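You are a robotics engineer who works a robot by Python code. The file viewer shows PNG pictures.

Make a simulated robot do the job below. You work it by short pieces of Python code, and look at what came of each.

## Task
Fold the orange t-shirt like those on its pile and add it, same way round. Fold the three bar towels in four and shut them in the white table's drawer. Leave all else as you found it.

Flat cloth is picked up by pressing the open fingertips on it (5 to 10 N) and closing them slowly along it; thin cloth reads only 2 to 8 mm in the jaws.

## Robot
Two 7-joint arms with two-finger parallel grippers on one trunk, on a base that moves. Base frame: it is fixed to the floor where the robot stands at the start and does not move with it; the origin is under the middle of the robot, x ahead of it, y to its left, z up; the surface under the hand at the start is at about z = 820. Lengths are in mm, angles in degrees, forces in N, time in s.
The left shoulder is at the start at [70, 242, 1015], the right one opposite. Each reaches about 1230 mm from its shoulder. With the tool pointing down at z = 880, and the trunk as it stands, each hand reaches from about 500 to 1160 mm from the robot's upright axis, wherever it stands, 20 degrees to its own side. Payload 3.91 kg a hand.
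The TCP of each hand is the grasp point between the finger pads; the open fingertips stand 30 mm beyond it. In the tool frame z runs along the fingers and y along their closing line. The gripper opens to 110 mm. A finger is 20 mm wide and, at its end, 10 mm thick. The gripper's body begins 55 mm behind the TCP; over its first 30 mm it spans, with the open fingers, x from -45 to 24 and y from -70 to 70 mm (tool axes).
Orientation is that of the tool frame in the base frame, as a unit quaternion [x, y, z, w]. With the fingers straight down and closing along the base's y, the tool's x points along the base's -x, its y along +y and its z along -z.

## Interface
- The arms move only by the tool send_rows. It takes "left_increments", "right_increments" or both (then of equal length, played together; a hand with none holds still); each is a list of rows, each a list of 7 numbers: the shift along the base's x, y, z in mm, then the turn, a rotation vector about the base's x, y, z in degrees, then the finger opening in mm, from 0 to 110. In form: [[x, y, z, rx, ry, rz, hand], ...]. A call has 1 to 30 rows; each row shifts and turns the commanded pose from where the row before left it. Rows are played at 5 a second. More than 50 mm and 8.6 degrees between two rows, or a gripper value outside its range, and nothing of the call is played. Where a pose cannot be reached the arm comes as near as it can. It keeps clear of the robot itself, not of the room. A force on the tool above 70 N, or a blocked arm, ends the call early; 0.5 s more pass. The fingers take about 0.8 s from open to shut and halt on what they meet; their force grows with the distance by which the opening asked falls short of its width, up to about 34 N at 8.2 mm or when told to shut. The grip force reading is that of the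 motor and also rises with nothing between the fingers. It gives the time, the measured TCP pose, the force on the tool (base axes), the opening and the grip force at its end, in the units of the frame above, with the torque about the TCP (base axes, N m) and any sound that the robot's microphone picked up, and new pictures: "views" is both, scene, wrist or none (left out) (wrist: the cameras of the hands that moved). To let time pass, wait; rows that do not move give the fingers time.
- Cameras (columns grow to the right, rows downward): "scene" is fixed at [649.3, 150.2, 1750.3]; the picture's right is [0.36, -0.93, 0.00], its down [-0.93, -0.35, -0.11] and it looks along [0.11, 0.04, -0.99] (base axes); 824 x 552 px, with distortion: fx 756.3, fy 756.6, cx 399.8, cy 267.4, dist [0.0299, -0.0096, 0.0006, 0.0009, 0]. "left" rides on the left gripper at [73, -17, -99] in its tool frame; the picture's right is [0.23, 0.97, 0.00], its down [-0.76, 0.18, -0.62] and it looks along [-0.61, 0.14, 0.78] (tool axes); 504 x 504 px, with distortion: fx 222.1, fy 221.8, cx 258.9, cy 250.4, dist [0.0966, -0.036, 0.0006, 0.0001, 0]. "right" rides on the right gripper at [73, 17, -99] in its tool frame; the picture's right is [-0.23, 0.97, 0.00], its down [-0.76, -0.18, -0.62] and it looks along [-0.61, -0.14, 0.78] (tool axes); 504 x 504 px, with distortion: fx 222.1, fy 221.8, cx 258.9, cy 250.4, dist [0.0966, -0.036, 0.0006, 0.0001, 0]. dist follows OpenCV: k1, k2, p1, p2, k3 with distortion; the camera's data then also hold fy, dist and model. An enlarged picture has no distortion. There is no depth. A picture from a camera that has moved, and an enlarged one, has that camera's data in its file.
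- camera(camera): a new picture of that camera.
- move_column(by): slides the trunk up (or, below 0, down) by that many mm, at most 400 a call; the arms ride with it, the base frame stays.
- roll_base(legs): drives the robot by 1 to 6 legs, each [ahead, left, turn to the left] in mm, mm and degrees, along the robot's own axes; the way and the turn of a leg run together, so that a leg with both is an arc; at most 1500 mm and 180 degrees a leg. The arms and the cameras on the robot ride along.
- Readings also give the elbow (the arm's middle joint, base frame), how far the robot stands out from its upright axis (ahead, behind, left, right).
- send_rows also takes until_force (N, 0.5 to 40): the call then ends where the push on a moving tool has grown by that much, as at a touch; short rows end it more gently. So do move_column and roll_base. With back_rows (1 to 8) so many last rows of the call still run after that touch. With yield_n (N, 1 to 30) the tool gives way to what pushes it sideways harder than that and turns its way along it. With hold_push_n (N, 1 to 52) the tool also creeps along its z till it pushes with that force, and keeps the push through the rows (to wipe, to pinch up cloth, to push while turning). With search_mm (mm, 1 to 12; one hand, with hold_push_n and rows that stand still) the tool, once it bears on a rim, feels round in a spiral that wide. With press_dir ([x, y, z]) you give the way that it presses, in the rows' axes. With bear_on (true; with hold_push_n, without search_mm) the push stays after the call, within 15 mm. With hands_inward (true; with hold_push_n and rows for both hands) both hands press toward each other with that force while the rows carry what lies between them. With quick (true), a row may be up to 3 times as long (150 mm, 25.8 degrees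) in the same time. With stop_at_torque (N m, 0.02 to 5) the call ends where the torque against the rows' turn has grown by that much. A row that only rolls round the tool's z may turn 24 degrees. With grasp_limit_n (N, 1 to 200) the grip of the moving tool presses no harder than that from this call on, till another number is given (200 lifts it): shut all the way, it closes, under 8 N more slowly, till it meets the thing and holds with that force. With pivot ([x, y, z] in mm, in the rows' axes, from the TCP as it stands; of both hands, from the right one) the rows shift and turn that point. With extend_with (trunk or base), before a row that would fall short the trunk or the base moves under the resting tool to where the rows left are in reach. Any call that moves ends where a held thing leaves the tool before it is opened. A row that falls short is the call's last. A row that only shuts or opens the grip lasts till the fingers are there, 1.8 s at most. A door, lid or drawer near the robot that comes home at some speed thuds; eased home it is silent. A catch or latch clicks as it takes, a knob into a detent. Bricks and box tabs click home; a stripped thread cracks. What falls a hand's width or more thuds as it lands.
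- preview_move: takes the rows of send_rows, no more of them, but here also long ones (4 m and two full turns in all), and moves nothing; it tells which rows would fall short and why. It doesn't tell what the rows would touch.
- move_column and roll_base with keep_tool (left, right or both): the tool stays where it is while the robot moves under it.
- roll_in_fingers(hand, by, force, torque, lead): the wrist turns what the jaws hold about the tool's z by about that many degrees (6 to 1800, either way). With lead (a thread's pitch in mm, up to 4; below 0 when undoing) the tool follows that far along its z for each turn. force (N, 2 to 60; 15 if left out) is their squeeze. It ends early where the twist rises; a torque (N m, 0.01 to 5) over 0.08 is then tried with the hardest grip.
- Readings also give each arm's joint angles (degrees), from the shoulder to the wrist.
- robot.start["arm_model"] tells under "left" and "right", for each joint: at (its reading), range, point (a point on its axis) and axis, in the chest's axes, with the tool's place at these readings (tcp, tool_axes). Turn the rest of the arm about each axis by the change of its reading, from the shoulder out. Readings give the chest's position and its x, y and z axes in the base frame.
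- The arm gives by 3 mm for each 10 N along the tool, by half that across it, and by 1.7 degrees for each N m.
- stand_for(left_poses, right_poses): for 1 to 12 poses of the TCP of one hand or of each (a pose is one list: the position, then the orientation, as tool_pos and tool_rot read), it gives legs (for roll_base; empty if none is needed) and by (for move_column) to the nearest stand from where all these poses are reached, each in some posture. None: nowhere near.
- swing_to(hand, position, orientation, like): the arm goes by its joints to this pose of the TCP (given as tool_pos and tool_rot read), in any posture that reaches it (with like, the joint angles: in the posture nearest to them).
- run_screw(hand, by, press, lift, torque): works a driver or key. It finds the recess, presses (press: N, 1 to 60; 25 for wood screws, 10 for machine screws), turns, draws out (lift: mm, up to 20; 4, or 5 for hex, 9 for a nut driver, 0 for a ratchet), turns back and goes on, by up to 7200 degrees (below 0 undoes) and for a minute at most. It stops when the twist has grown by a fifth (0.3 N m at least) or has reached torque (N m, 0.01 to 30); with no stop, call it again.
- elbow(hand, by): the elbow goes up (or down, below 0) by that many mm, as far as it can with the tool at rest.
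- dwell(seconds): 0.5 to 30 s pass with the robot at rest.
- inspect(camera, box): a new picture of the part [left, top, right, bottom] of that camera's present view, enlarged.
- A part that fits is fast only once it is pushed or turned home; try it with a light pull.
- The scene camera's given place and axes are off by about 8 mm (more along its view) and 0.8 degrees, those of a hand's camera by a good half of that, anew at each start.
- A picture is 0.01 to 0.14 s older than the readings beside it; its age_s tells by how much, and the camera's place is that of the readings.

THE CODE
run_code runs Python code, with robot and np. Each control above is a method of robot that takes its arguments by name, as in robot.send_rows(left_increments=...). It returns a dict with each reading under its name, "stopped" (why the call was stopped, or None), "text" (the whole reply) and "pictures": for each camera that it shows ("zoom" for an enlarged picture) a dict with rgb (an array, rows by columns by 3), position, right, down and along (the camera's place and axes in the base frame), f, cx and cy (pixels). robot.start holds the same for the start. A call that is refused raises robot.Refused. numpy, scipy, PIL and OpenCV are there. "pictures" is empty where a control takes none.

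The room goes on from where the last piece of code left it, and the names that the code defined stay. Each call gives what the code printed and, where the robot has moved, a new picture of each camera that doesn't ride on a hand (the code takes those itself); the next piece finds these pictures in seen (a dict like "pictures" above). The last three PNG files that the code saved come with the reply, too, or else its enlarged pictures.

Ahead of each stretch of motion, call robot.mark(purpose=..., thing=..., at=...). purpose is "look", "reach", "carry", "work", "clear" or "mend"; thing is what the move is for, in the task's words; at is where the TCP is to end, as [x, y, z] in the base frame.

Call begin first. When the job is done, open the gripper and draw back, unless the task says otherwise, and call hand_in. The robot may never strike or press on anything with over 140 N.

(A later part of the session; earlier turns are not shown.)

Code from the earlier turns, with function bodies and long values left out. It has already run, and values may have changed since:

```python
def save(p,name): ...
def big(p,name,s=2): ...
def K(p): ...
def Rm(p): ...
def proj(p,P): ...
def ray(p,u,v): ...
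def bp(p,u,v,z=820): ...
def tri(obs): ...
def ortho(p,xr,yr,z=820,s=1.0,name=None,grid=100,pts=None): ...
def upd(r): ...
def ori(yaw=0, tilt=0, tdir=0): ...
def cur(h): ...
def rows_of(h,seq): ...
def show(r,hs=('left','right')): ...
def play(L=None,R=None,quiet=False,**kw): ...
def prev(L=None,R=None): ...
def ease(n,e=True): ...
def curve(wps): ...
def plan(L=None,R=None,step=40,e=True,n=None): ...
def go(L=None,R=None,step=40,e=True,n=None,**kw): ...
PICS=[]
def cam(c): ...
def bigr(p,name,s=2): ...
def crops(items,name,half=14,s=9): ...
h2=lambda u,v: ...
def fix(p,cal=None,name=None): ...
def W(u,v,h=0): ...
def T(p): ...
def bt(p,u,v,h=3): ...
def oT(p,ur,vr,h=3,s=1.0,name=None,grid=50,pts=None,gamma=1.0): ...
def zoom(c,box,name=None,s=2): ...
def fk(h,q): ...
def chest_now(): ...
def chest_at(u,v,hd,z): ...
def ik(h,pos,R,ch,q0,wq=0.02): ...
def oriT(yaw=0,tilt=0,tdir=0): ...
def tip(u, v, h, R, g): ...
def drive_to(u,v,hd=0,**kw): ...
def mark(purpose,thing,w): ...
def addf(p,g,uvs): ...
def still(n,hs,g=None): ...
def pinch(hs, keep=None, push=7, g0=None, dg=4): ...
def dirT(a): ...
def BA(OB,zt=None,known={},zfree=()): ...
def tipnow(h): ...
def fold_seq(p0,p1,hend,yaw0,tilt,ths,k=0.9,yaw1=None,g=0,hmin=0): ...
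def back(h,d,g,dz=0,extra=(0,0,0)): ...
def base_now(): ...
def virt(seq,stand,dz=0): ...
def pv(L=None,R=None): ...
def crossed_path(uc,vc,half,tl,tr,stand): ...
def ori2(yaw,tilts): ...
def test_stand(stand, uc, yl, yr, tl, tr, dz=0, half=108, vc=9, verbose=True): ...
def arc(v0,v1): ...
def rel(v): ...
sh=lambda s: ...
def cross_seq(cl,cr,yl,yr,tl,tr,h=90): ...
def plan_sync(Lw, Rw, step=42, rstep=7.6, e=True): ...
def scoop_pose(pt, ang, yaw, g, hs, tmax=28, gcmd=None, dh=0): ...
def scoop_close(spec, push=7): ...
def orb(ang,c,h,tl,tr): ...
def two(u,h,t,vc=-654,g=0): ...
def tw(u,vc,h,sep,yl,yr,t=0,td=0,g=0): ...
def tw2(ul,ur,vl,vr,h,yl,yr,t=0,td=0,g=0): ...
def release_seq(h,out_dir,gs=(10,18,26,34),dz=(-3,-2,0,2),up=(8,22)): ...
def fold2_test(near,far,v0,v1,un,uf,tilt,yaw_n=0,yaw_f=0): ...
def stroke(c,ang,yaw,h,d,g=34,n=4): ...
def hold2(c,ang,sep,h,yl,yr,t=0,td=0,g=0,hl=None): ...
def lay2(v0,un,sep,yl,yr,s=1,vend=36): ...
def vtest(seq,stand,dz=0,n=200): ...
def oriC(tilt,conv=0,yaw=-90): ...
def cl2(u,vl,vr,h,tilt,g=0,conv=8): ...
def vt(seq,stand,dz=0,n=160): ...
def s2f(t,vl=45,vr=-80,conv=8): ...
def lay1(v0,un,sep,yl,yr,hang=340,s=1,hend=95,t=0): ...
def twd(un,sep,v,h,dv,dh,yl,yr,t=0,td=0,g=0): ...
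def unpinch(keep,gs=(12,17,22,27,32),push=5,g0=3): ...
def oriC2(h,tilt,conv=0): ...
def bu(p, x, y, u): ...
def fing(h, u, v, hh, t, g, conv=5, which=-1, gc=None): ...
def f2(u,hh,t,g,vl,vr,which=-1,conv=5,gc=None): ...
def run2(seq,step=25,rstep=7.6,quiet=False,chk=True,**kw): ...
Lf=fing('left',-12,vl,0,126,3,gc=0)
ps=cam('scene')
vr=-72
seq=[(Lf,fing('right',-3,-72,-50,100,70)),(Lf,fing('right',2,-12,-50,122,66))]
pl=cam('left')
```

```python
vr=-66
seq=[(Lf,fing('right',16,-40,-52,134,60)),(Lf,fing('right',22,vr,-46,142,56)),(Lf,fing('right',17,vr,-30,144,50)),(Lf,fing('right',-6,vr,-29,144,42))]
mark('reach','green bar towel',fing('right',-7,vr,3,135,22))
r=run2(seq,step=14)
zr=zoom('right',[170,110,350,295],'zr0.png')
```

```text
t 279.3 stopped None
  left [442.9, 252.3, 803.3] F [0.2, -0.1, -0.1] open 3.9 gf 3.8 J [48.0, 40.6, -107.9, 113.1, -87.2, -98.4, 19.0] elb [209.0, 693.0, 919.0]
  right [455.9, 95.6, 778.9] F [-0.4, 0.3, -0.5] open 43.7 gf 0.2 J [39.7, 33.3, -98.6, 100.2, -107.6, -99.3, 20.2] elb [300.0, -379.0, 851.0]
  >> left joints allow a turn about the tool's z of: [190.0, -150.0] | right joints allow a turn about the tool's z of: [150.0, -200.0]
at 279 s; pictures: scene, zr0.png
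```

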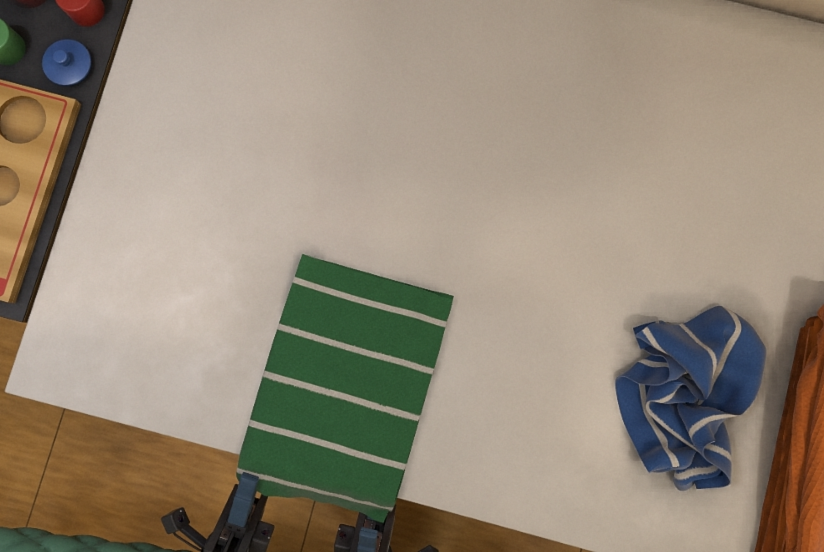

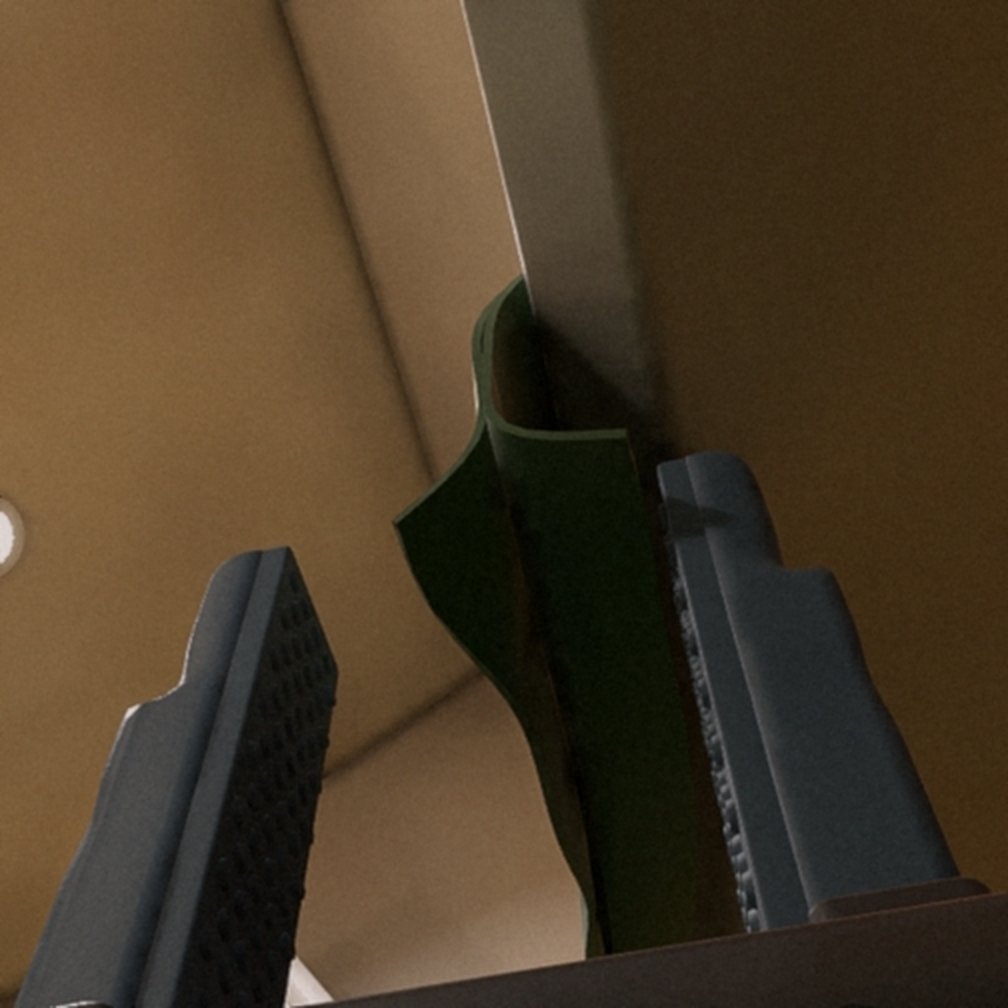

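```python
vr=-54
seq=[(Lf,fing('right',10,-62,-44,150,46)),(Lf,fing('right',16,vr,-38,163,42)),(Lf,fing('right',16,vr,-28.5,164,42))]
mark('mend','green bar towel',fing('right',-3,vr,-28,164,3))
r=run2(seq,step=12)
zr=zoom('right',[170,90,350,295],'zr0.png')
```

```text
t 281.0 stopped None
  left [443.9, 252.4, 804.0] F [0.0, -0.2, 0.0] open 3.9 gf 4.1 J [48.2, 40.7, -108.0, 112.9, -87.5, -98.1, 19.4] elb [210.0, 694.0, 921.0]
  right [482.8, 110.2, 768.8] F [-0.4, 0.5, -0.4] open 42.5 gf 0.0 J [36.0, 28.2, -88.6, 87.1, -126.2, -102.7, 25.3] elb [289.0, -337.0, 819.0]
  >> left joints allow a turn about the tool's z of: [190.0, -150.0] | right joints allow a turn about the tool's z of: [150.0, -220.0]
at 281 s; pictures: scene, zr0.png
```

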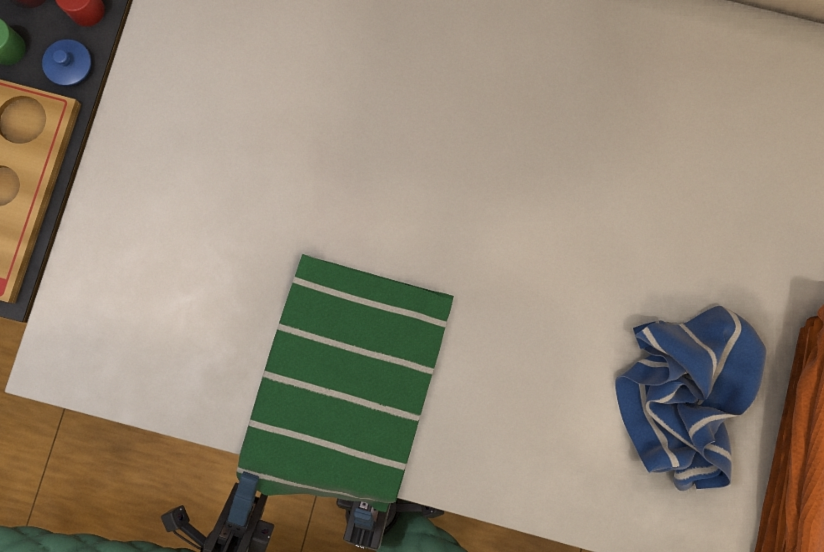

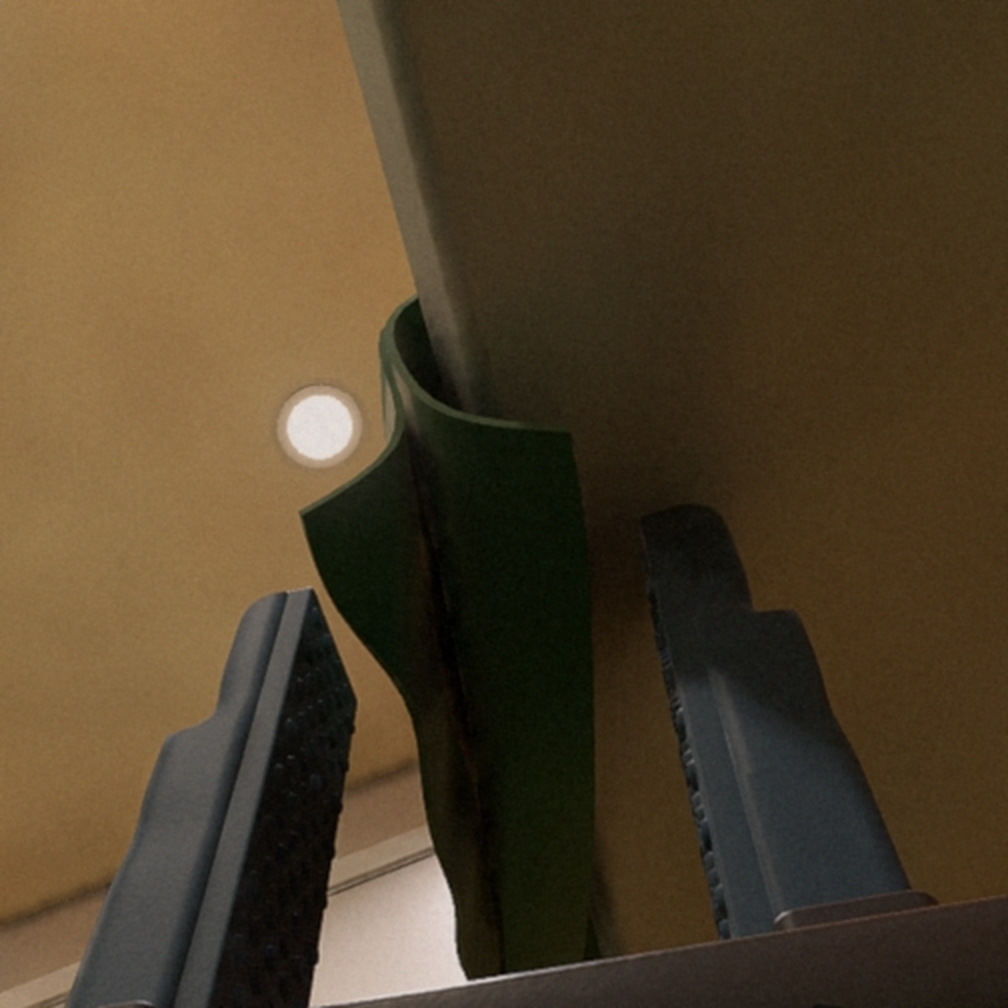

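```python
def ray(p,x,y):
    a=np.array(bt(p,x,y,h=0.)); b=np.array(bt(p,x,y,h=10.)); return a,b-a
def bv(p,x,y,v):
    a,d=ray(p,x,y); return a+d*(v-a[1])/d[1]
print(zr['rgb'].shape, zr.get('name'))
for nm,px,v in [('corner',(570,432),-88),('mid',(480,422),-88),('fold',(415,395),-88),('out',(393,340),-88),('top',(415,297),-88),('upper corner',(301,513),-82),('upper fold',(403,430),-85),('inner tip',(642,521),-64),('outer tip',(312,590),-64),('hem',(588,540),-64),('hem',(593,640),-44),('uhem',(350,635),-60),('uhem',(413,715),-44)]:
    print(nm,np.round(bv(zr,*h2(*px),v),1))
```

```text
(504, 504, 3) right
Traceback (most recent call last):
  File "code2", line 25, in bp
    r=ray(p,u,v); t=(z-p['position'][2])/r[2]; return p['position']+t*r
  File "code107", line 2, in ray
    a=np.array(bt(p,x,y,h=0.)); b=np.array(bt(p,x,y,h=10.)); return a,b-a
               ~~^^^^^^^^^^^^
  File "code8", line 6, in bt
    def bt(p,u,v,h=3): return T(bp(fix(p),u,v,ZT+h))
                                   ~~~^^^
  File "code7", line 9, in fix
    U,_,Vt=np.linalg.svd(M); M=U@Vt
           ~~~~~~~~~~~~~^^^
RecursionError: maximum recursion depth exceeded
at 281 s; pictures: none, as the robot has not moved
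```

```python
import cv2
def ray(p,u,v):
    fx=p['f']; fy=p.get('fy') or fx
    d=p.get('dist')
    if d is not None and np.any(np.array(d)!=0):
        Km=np.array([[fx,0,p['cx']],[0,fy,p['cy']],[0,0,1.]])
        x,y=cv2.undistortPointsIter(np.array([[[u,v]]],float),Km,np.array(d,float),None,None,(cv2.TERM_CRITERIA_COUNT|cv2.TERM_CRITERIA_EPS,50,1e-10))[0,0]
    else: x,y=(u-p['cx'])/fx,(v-p['cy'])/fy
    r=x*np.array(p['right'])+y*np.array(p['down'])+np.array(p['along']); return r/np.linalg.norm(r)
r=tri([(fix(PICS[82]),*h2(686,1042)),(fix(PICS[83]),*h2(481,92))]); print('check (-24.8 -36.5 73.0, 2.035)',T(r[0]),r[1])
def _rr(p,x,y):
    a=np.array(bt(p,x,y,h=0.)); b=np.array(bt(p,x,y,h=10.)); return a,b-a
def bv(p,x,y,v):
    a,d=_rr(p,x,y); return a+d*(v-a[1])/d[1]
for nm,px,v in [('corner',(570,432),-88),('mid',(480,422),-88),('fold',(415,395),-88),('out',(393,340),-88),('top',(415,297),-88),('upper corner',(301,513),-82),('upper fold',(403,430),-85),('inner tip',(642,521),-64),('outer tip',(312,590),-64),('hem',(588,540),-64),('hem',(593,640),-44),('uhem',(350,635),-60),('uhem',(413,715),-44)]:
    print(nm,np.round(bv(zr,*h2(*px),v),1))
```

```text
check (-24.8 -36.5 73.0, 2.035) [-24.8 -36.5  73. ] [2.0351696440124374, 2.0351696440124383]
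corner [  4.7 -88.  -47.7]
mid [ -2.2 -88.  -39.1]
fold [ -6.4 -88.  -27.8]
out [ -4.9 -88.  -11.4]
top [  0.8 -88.   -0.7]
upper corner [-22.9 -82.  -32.8]
upper fold [ -8.9 -85.  -28.6]
inner tip [ 16.3 -64.  -30.9]
outer tip [-25.3 -64.  -19. ]
hem [  9.1 -64.  -30.6]
hem [  8.7 -44.  -24.6]
uhem [-22.8 -60.  -25.7]
uhem [-18.8 -44.  -25.7]
at 281 s; pictures: none, as the robot has not moved
```

```python
seq=[(Lf,fing('right',8,vr,-28,164,27)),(Lf,fing('right',1,vr,-27.5,164,13)),(Lf,fing('right',-4,vr,-27.5,164,4,gc=0))]
mark('reach','green bar towel',seq[-1][1])
r=run2(seq,step=4,quiet=True)
r=robot.send_rows(**still(2,['left','right'])); upd(r); show(r)
zr=zoom('right',[170,90,350,295],'zr0.png')
```

```text
t 287.5 stopped None
  left [444.0, 252.5, 804.0] F [-0.1, -0.3, 0.0] open 3.9 gf 3.5 J [48.2, 40.7, -108.0, 112.9, -87.5, -98.1, 19.4] elb [210.0, 694.0, 921.0]
  right [481.3, 110.7, 764.6] F [-0.5, 0.6, -0.5] open 3.1 gf 4.2 J [35.8, 27.9, -88.7, 86.6, -126.5, -103.3, 26.0] elb [289.0, -335.0, 817.0]
  >> left joints allow a turn about the tool's z of: [190.0, -150.0] | right joints allow a turn about the tool's z of: [150.0, -220.0]
at 288 s; pictures: scene, zr0.png
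```

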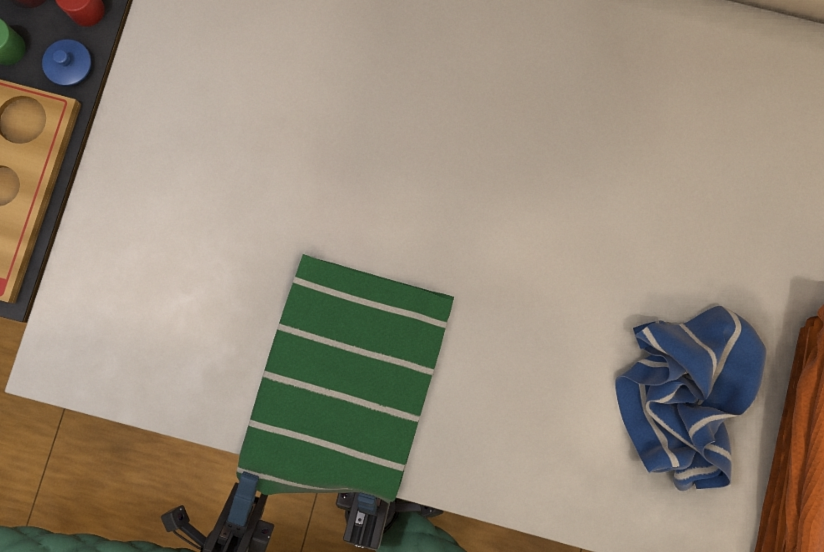

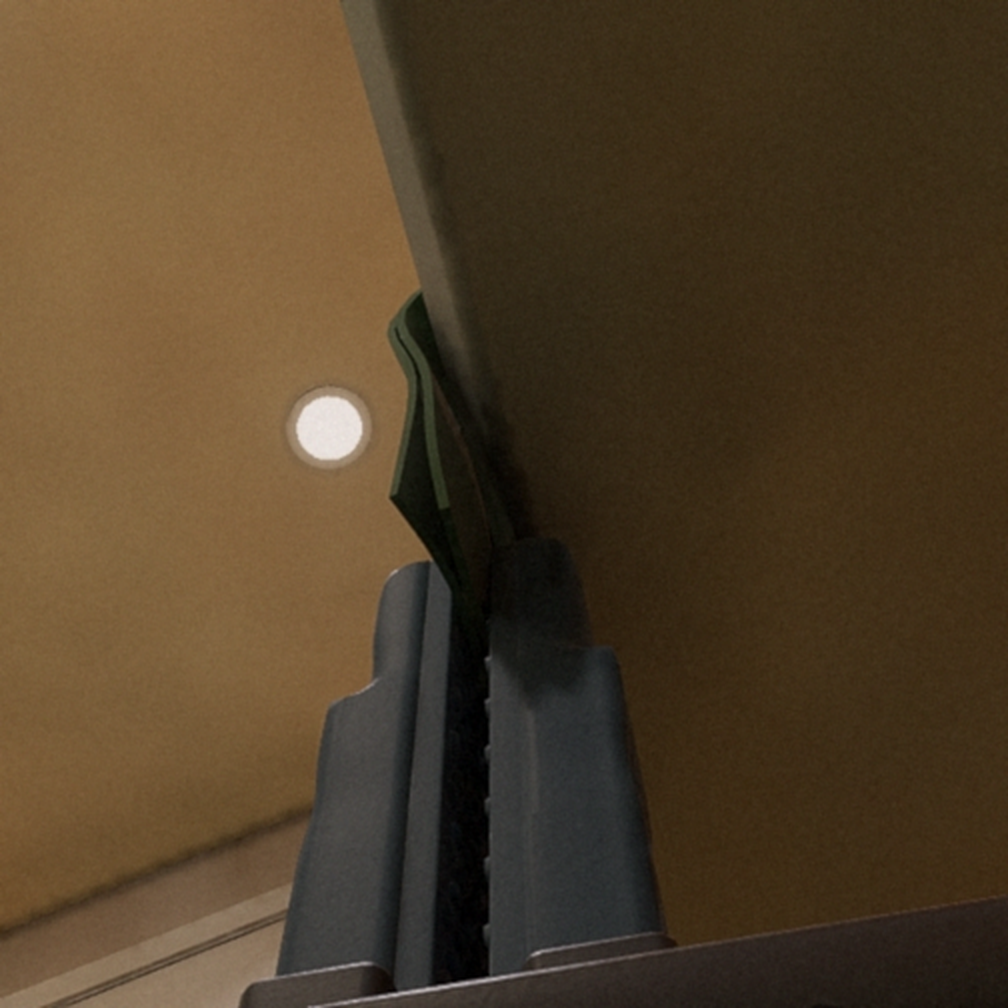

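```python
def c2(h,u,v,hh,t,g=0,conv=5): return tip(u,v,hh,oriC2(h,t,conv),g)
def fold2(uc,rl,rr,vl,vr,ths,tilts,k=0.88,hend=11,shr=4):
    out=[]
    for th,t in zip(ths,tilts):
        c,s=np.cos(np.radians(th)),np.sin(np.radians(th)); f=th/180
        w=[]
        for h,r0,v in (('left',rl,vl),('right',rr,vr)):
            r_=r0-shr*f
            m=1-(0.07*np.sin(np.radians(2*th)) if th<90 else 0)
            w.append(c2(h,uc-r_*c*m,v,2+(hend-2)*f+r_*s*k*m,t))
        out.append(tuple(w))
    return out
seq=[(c2('left',-13,86,2,122),c2('right',-18,vr,-21,146)),(c2('left',-13,86,4,108),c2('right',-27,vr,-3,114))]
seq+=fold2(107,122,137,86,vr,[10,25,45,68,90,115,140,160,170],[84,58,34,14,0,-15,-28,-36,-38])
for te in (seq,):
    a,b=plan_sync([x[0] for x in seq],[x[1] for x in seq],step=22); print(len(a),prev(a[:30],b[:30])['text'])
a,b=plan_sync([x[0] for x in seq],[x[1] for x in seq],step=150,rstep=25); print(len(a),prev(a,b)['text'])
print([np.round(T(x[0][0]+30*x[0][1].apply([0,0,1]))) for x in seq])
```

```text
PREVIEW every row is in reach
34 every row is in reach
PREVIEW every row is in reach
27 every row is in reach
[array([-13.,  86.,   2.]), array([-13.,  86.,   4.]), array([-10.,  86.,  21.]), array([ 3., 86., 46.]), array([27., 86., 74.]), array([64., 86., 99.]), array([107.,  86., 112.]), array([157.,  86., 103.]), array([198.,  86.,  76.]), array([218.,  86.,  46.]), array([223.,  86.,  29.])]
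at 288 s; pictures: scene
```

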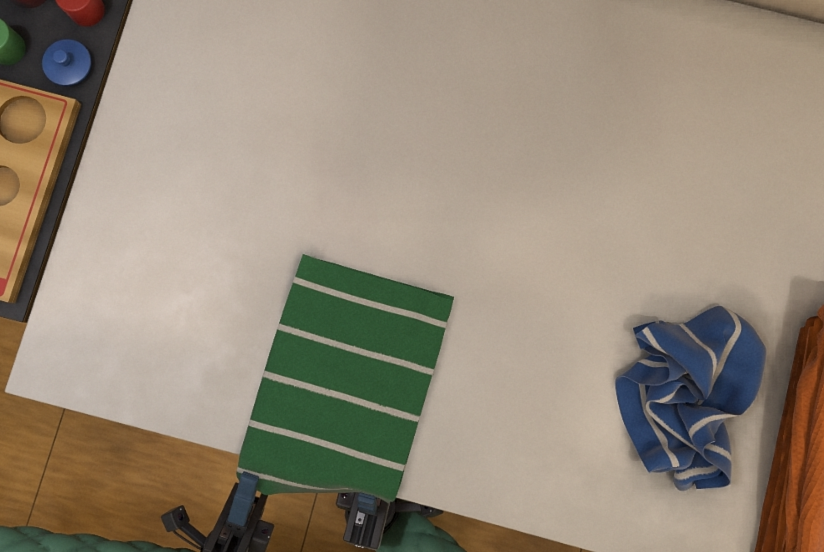

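```python
def shv(w,dv,du=0,dh=0):
    return (w[0]+np.array(dirT(90))*dv+np.array(dirT(0))*du+np.array([0,0,dh]),w[1],w[2])
print(np.array(dirT(90)))
n=len(seq)
seq=[tuple(shv(w,-4*max(0,i-2)/(n-3)) for w in x) for i,x in enumerate(seq)]
mark('work','green bar towel',seq[-1][0])
r=run2(seq,step=22,chk=False)
ps=cam('scene'); pr=cam('right'); pl=cam('left')
oT(ps,(-80,380),(-260,300),h=2,s=2,name='o.png'); big(pr,'r.png'); big(pl,'l.png')
```

```text
[-0.1  1.   0. ]
t 295.5 stopped None
  left [721.1, 276.5, 872.2] F [-0.1, 0.0, -0.2] open 3.9 gf 3.3 J [76.7, 23.7, -87.1, 66.0, 109.4, -106.5, -43.3] elb [405.0, 570.0, 1103.0]
  right [750.6, 134.3, 873.9] F [0.1, 0.4, 0.1] open 3.1 gf 4.2 J [77.9, 17.5, -88.6, 60.2, 110.5, -105.9, -43.3] elb [503.0, -220.0, 1108.0]
  >> left joints allow a turn about the tool's z of: [130.0, -230.0] | right joints allow a turn about the tool's z of: [230.0, -120.0]
at 296 s; pictures: scene, o.png, r.png, l.png
```

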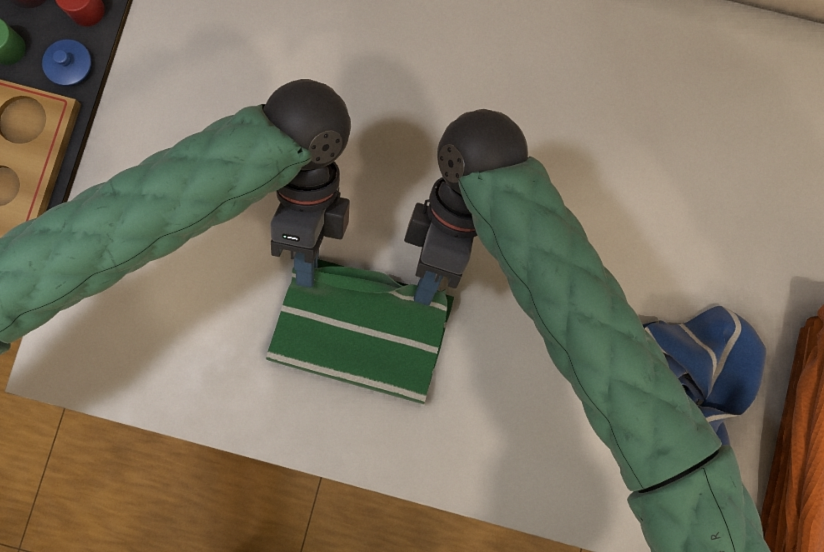

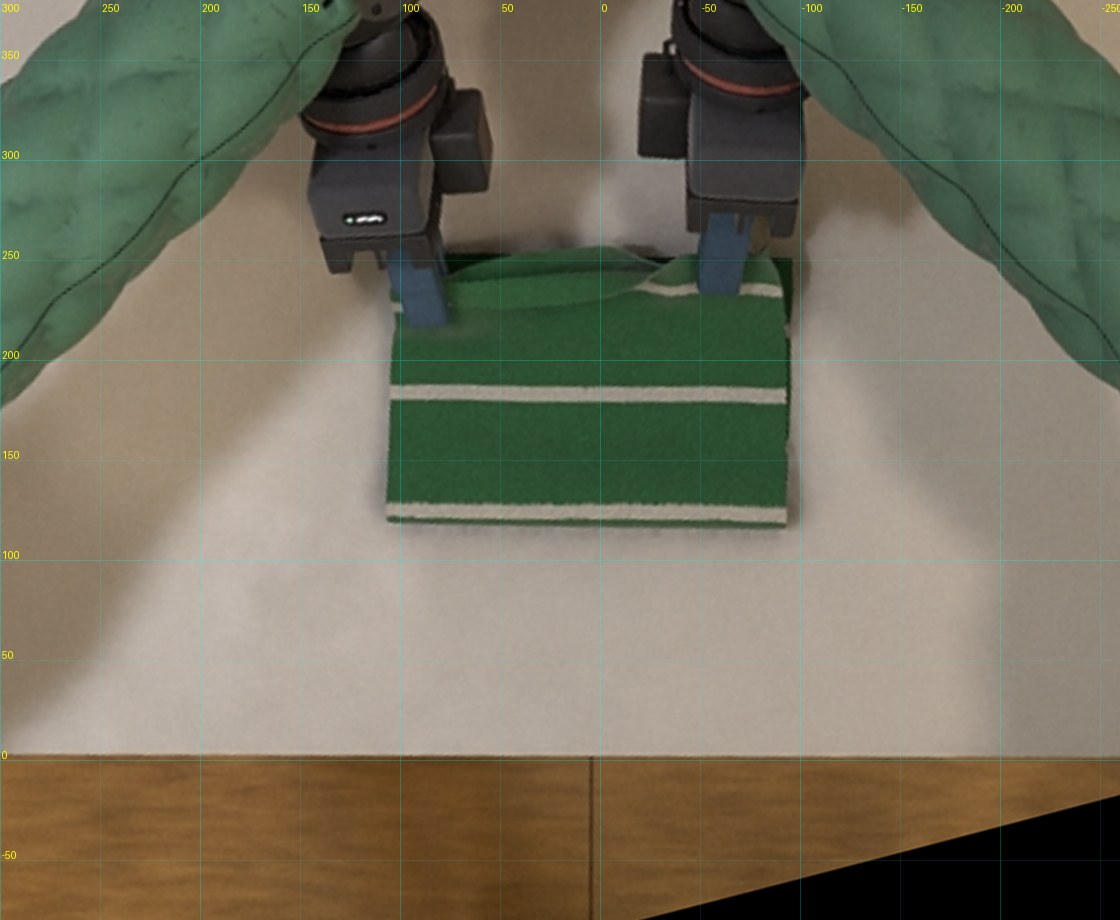

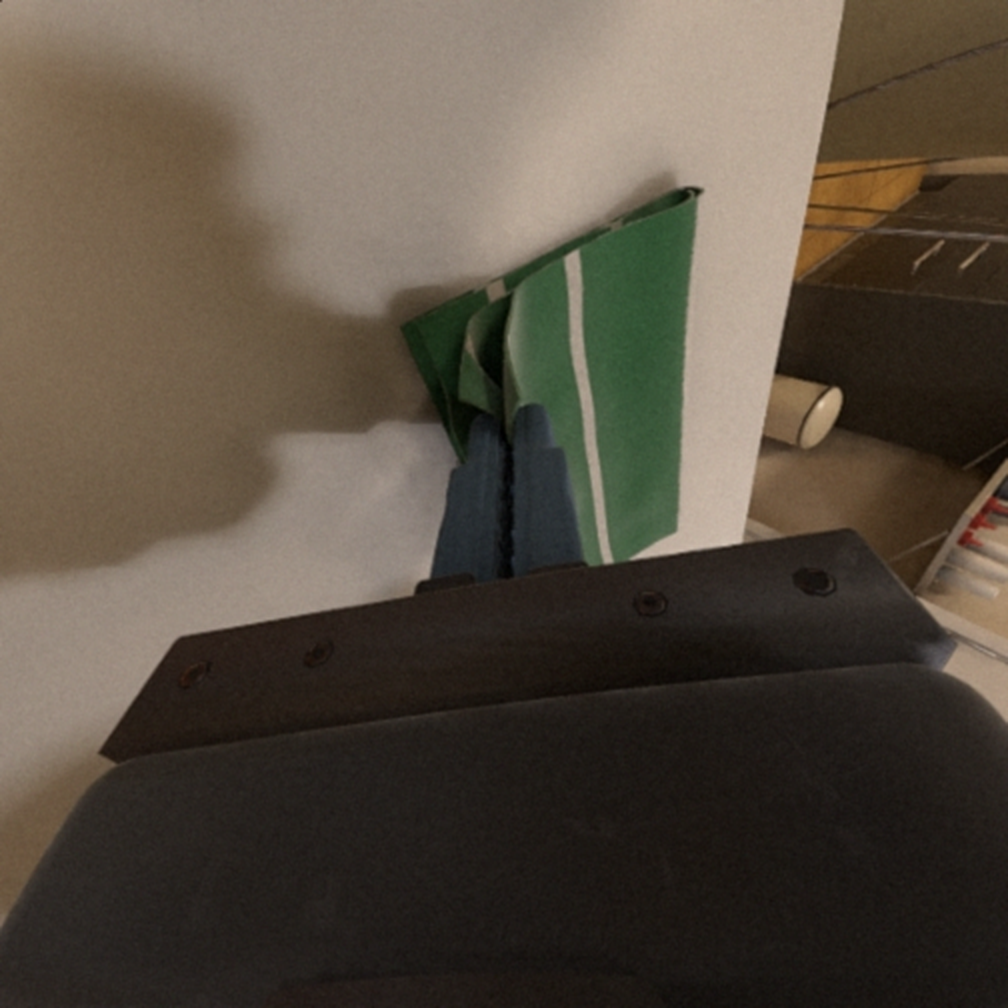

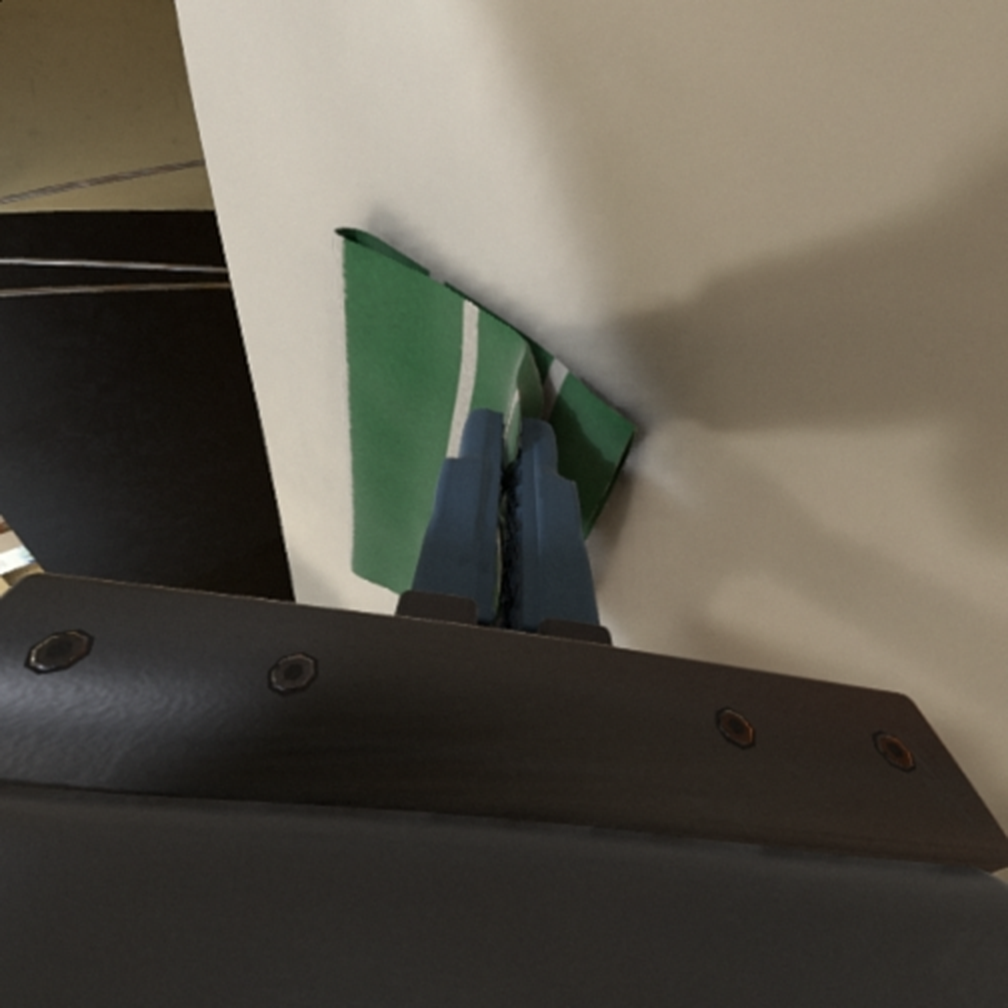

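```python
def pr2(ul,hl,ur,hr,t,vl,vr): return (c2('left',ul,vl,hl,t),c2('right',ur,vr,hr,t))
seq=[pr2(190,62,202,68,-28,83,-60),pr2(140,90,146,101,-12,84,-61),pr2(100,88,101,101,0,84.5,-61),
     pr2(140,88,145,100,-14,84,-61.5),pr2(180,64,189,72,-28,83,-62),pr2(202,34,214,37,-37,82,-63),pr2(207,16,220,16,-40,82,-63)]
mark('work','green bar towel',seq[-1][0])
r=run2(seq,step=22)
ps=cam('scene'); pr=cam('right'); pl=cam('left')
oT(ps,(60,320),(-160,160),h=6,s=3,name='o.png'); big(pr,'r.png'); big(pl,'l.png')
```

```text
t 299.8 stopped None
  left [705.8, 275.2, 859.3] F [0.2, -1.5, 0.8] open 3.9 gf 4.2 J [75.8, 24.4, -87.7, 67.3, 110.8, -106.3, -42.0] elb [400.0, 576.0, 1095.0]
  right [733.7, 126.3, 859.3] F [0.1, 1.8, 0.7] open 2.7 gf 34.0 J [76.3, 18.9, -88.2, 62.4, 111.2, -106.1, -42.0] elb [498.0, -233.0, 1095.0]
  >> left joints allow a turn about the tool's z of: [130.0, -230.0] | right joints allow a turn about the tool's z of: [230.0, -130.0]
at 300 s; pictures: scene, o.png, r.png, l.png
```

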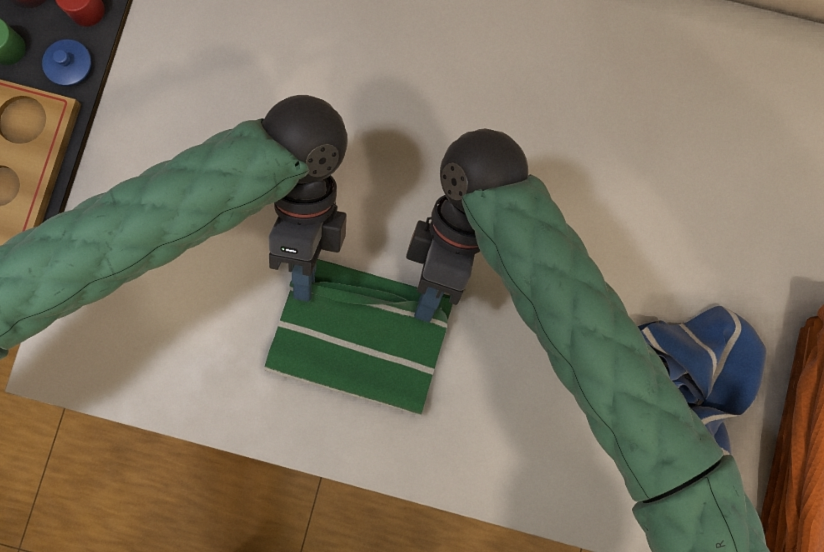

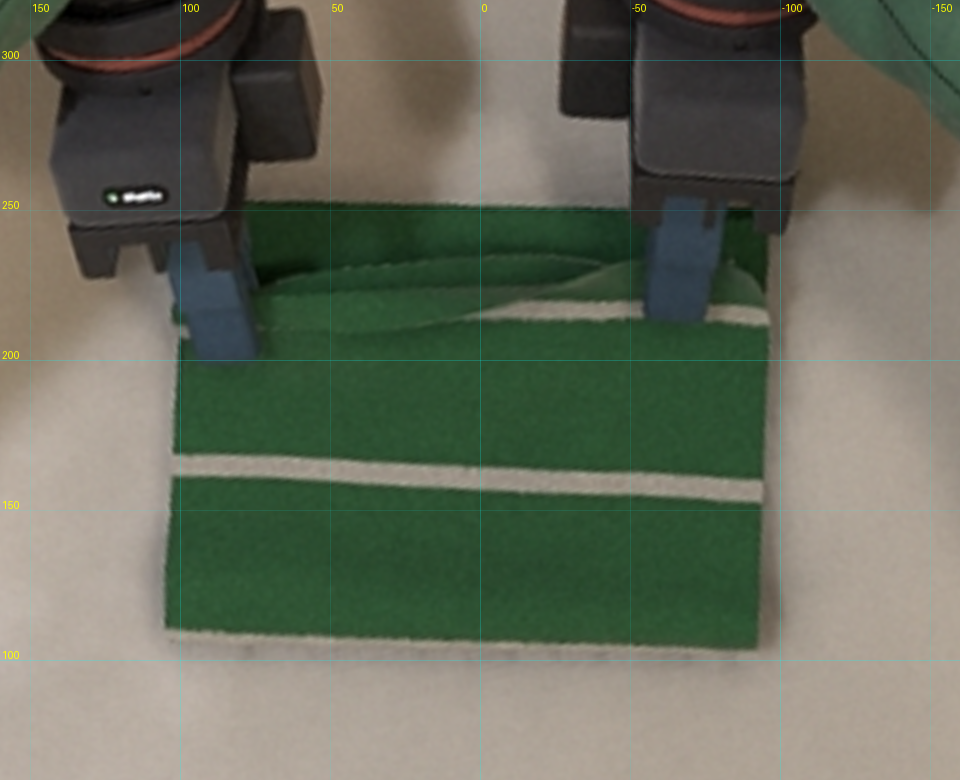

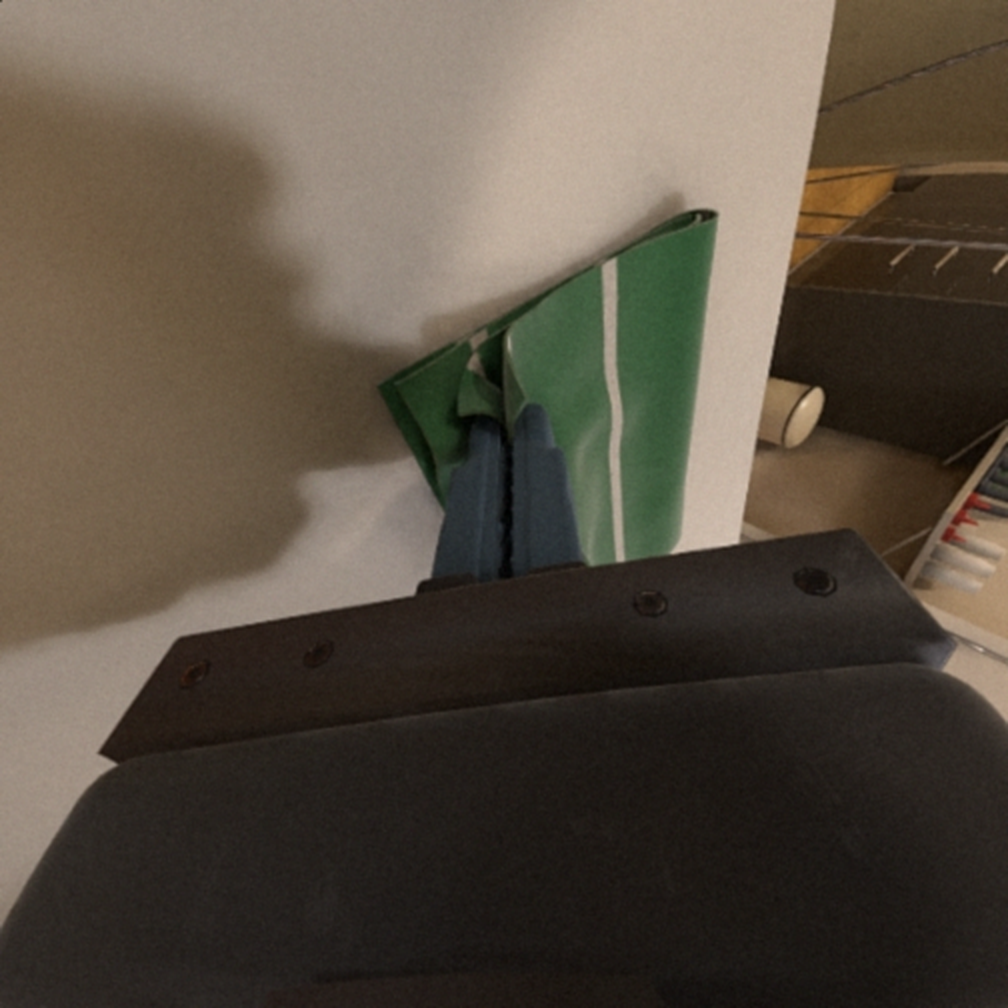

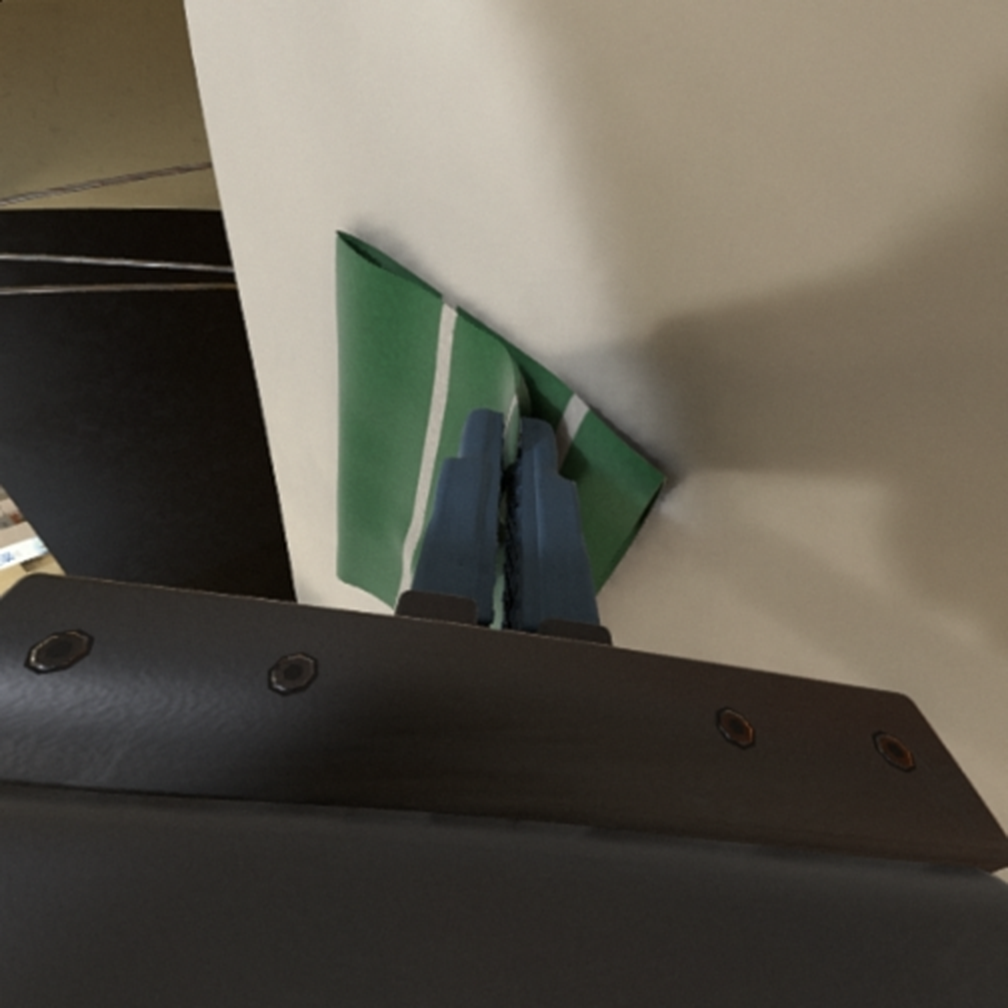

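```python
def rear(h,u,v,hh,t,g): return fing(h,u,v,hh,t,g,5,-1)
vl2,vr2=81,-62
seq=[(c2('left',209,vl2,11,-40),c2('right',221,vr2,11,-40))]
mark('clear','green bar towel',W(275,81,70))
r=run2(seq,step=10,quiet=True)
seq=[(rear('left',205,vl2,15,-28,13),rear('right',217,vr2,15,-28,13)),
     (rear('left',204,vl2,12,-10,26),rear('right',215,vr2,12,-10,26)),
     (rear('left',212,vl2,9,0,34),rear('right',221,vr2,9,0,34)),
     (rear('left',262,vl2,9,0,36),rear('right',262,vr2,9,0,36)),
     (rear('left',280,vl2+10,40,0,40),rear('right',280,vr2-10,40,0,40))]
r=run2(seq,step=12)
ps=cam('scene'); pr=cam('right'); pl=cam('left')
oT(ps,(60,320),(-160,160),h=6,s=3,name='o.png'); big(pr,'r.png'); big(pl,'l.png')
```

```text
t 304.6 stopped None
  left [778.8, 291.6, 889.3] F [0.1, 0.1, 0.0] open 39.8 gf 0.0 J [80.4, 30.3, -88.7, 80.1, 84.7, -80.8, -40.2] elb [381.0, 626.0, 1138.0]
  right [795.1, 124.7, 888.4] F [0.3, 0.6, -0.3] open 39.8 gf 0.1 J [81.6, 26.0, -90.7, 78.3, 86.1, -79.6, -37.9] elb [492.0, -298.0, 1144.0]
  >> left joints allow a turn about the tool's z of: [130.0, -210.0] | right joints allow a turn about the tool's z of: [210.0, -130.0]
at 305 s; pictures: scene, o.png, r.png, l.png
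```

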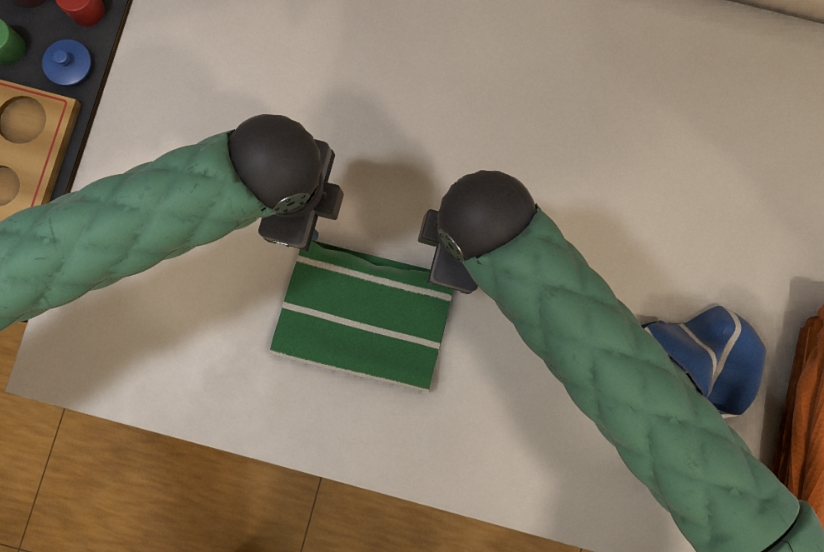

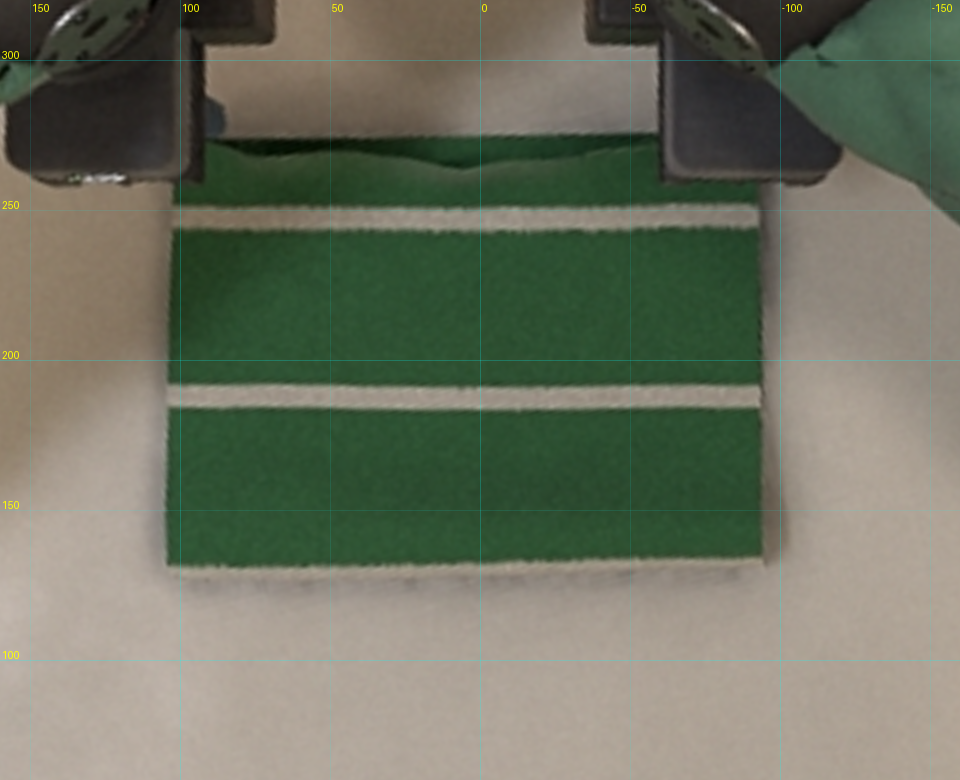

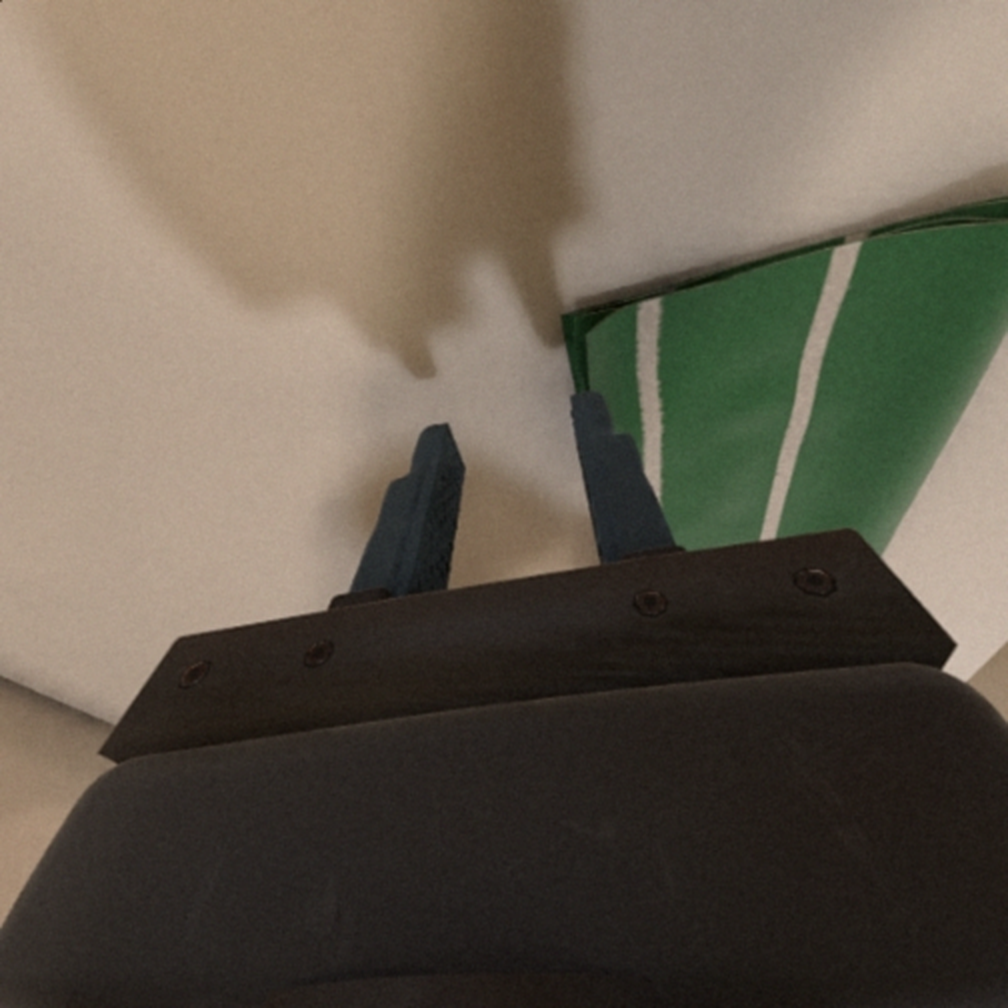

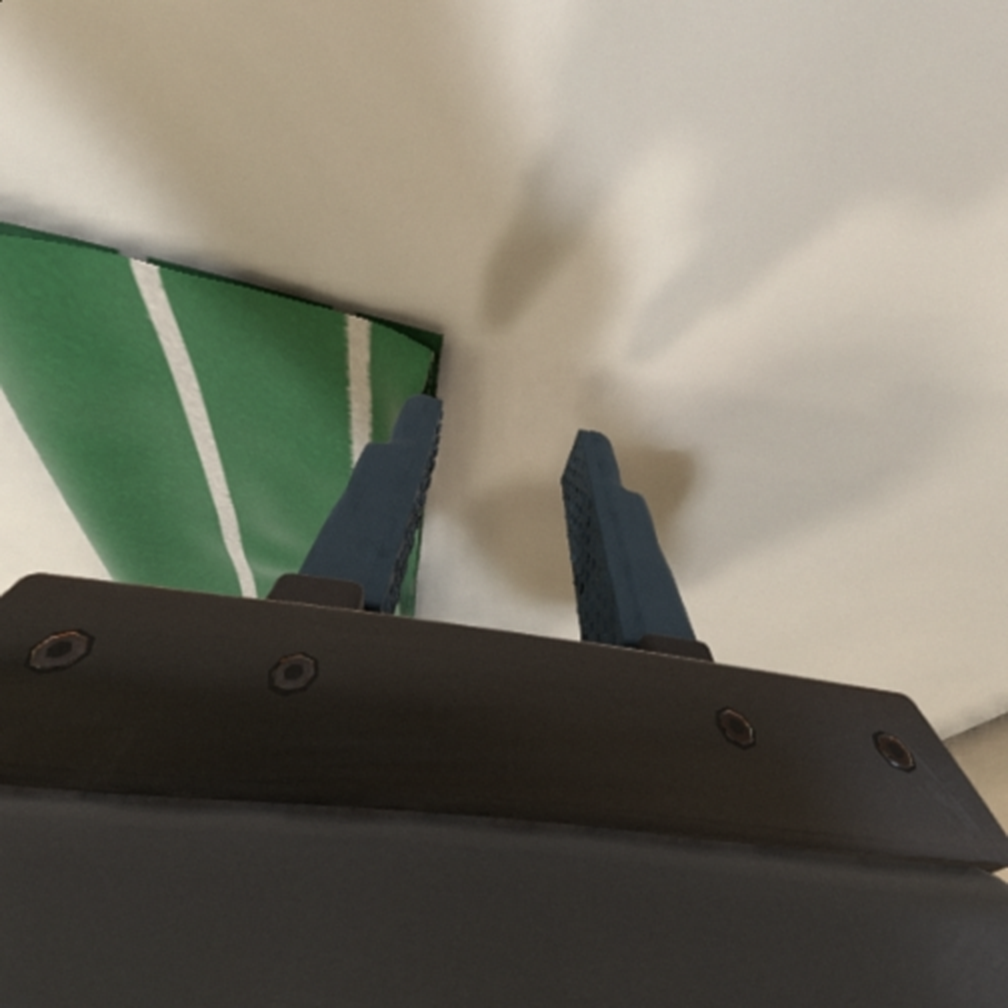

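```python
Rw=[c2('right',270,-110,110,8,44,3),c2('right',110,-260,165,28,44,0),c2('right',-70,-450,110,58,44,0),c2('right',-130,-545,-10,80,44,0),c2('right',-120,-560,-72,88,44,0)]
Lw=[c2('left',285,100,90,0,44),c2('left',250,105,115,3,44),c2('left',210,105,120,6,44),c2('left',175,105,120,8,44),c2('left',160,105,120,8,44)]
mark('reach','drawer handle',W(-29,-560,-83))
r=run2(list(zip(Lw,Rw)),step=46)
ps=cam('scene'); pr=cam('right')
oT(ps,(60,320),(-160,160),h=6,s=3,name='o.png'); big(pr,'r.png')
```

```text
Traceback (most recent call last):
  File "code114", line 4, in <module>
    r=run2(list(zip(Lw,Rw)),step=46)
  File "code95", line 12, in run2
    if 'every row' not in t: raise RuntimeError(t)
                             ^^^^^^^^^^^^^^^^^^^^^
RuntimeError: right hand would fall short: row 14, 15, 16 (row 14: joint 4 at its end (1 is at the shoulder); short by 39.0 mm and 4.0 degrees; another posture of the arm reaches the last pose; with extend_with the robot looks for a place from which the rows are in reach)
at 305 s; pictures: scene
```

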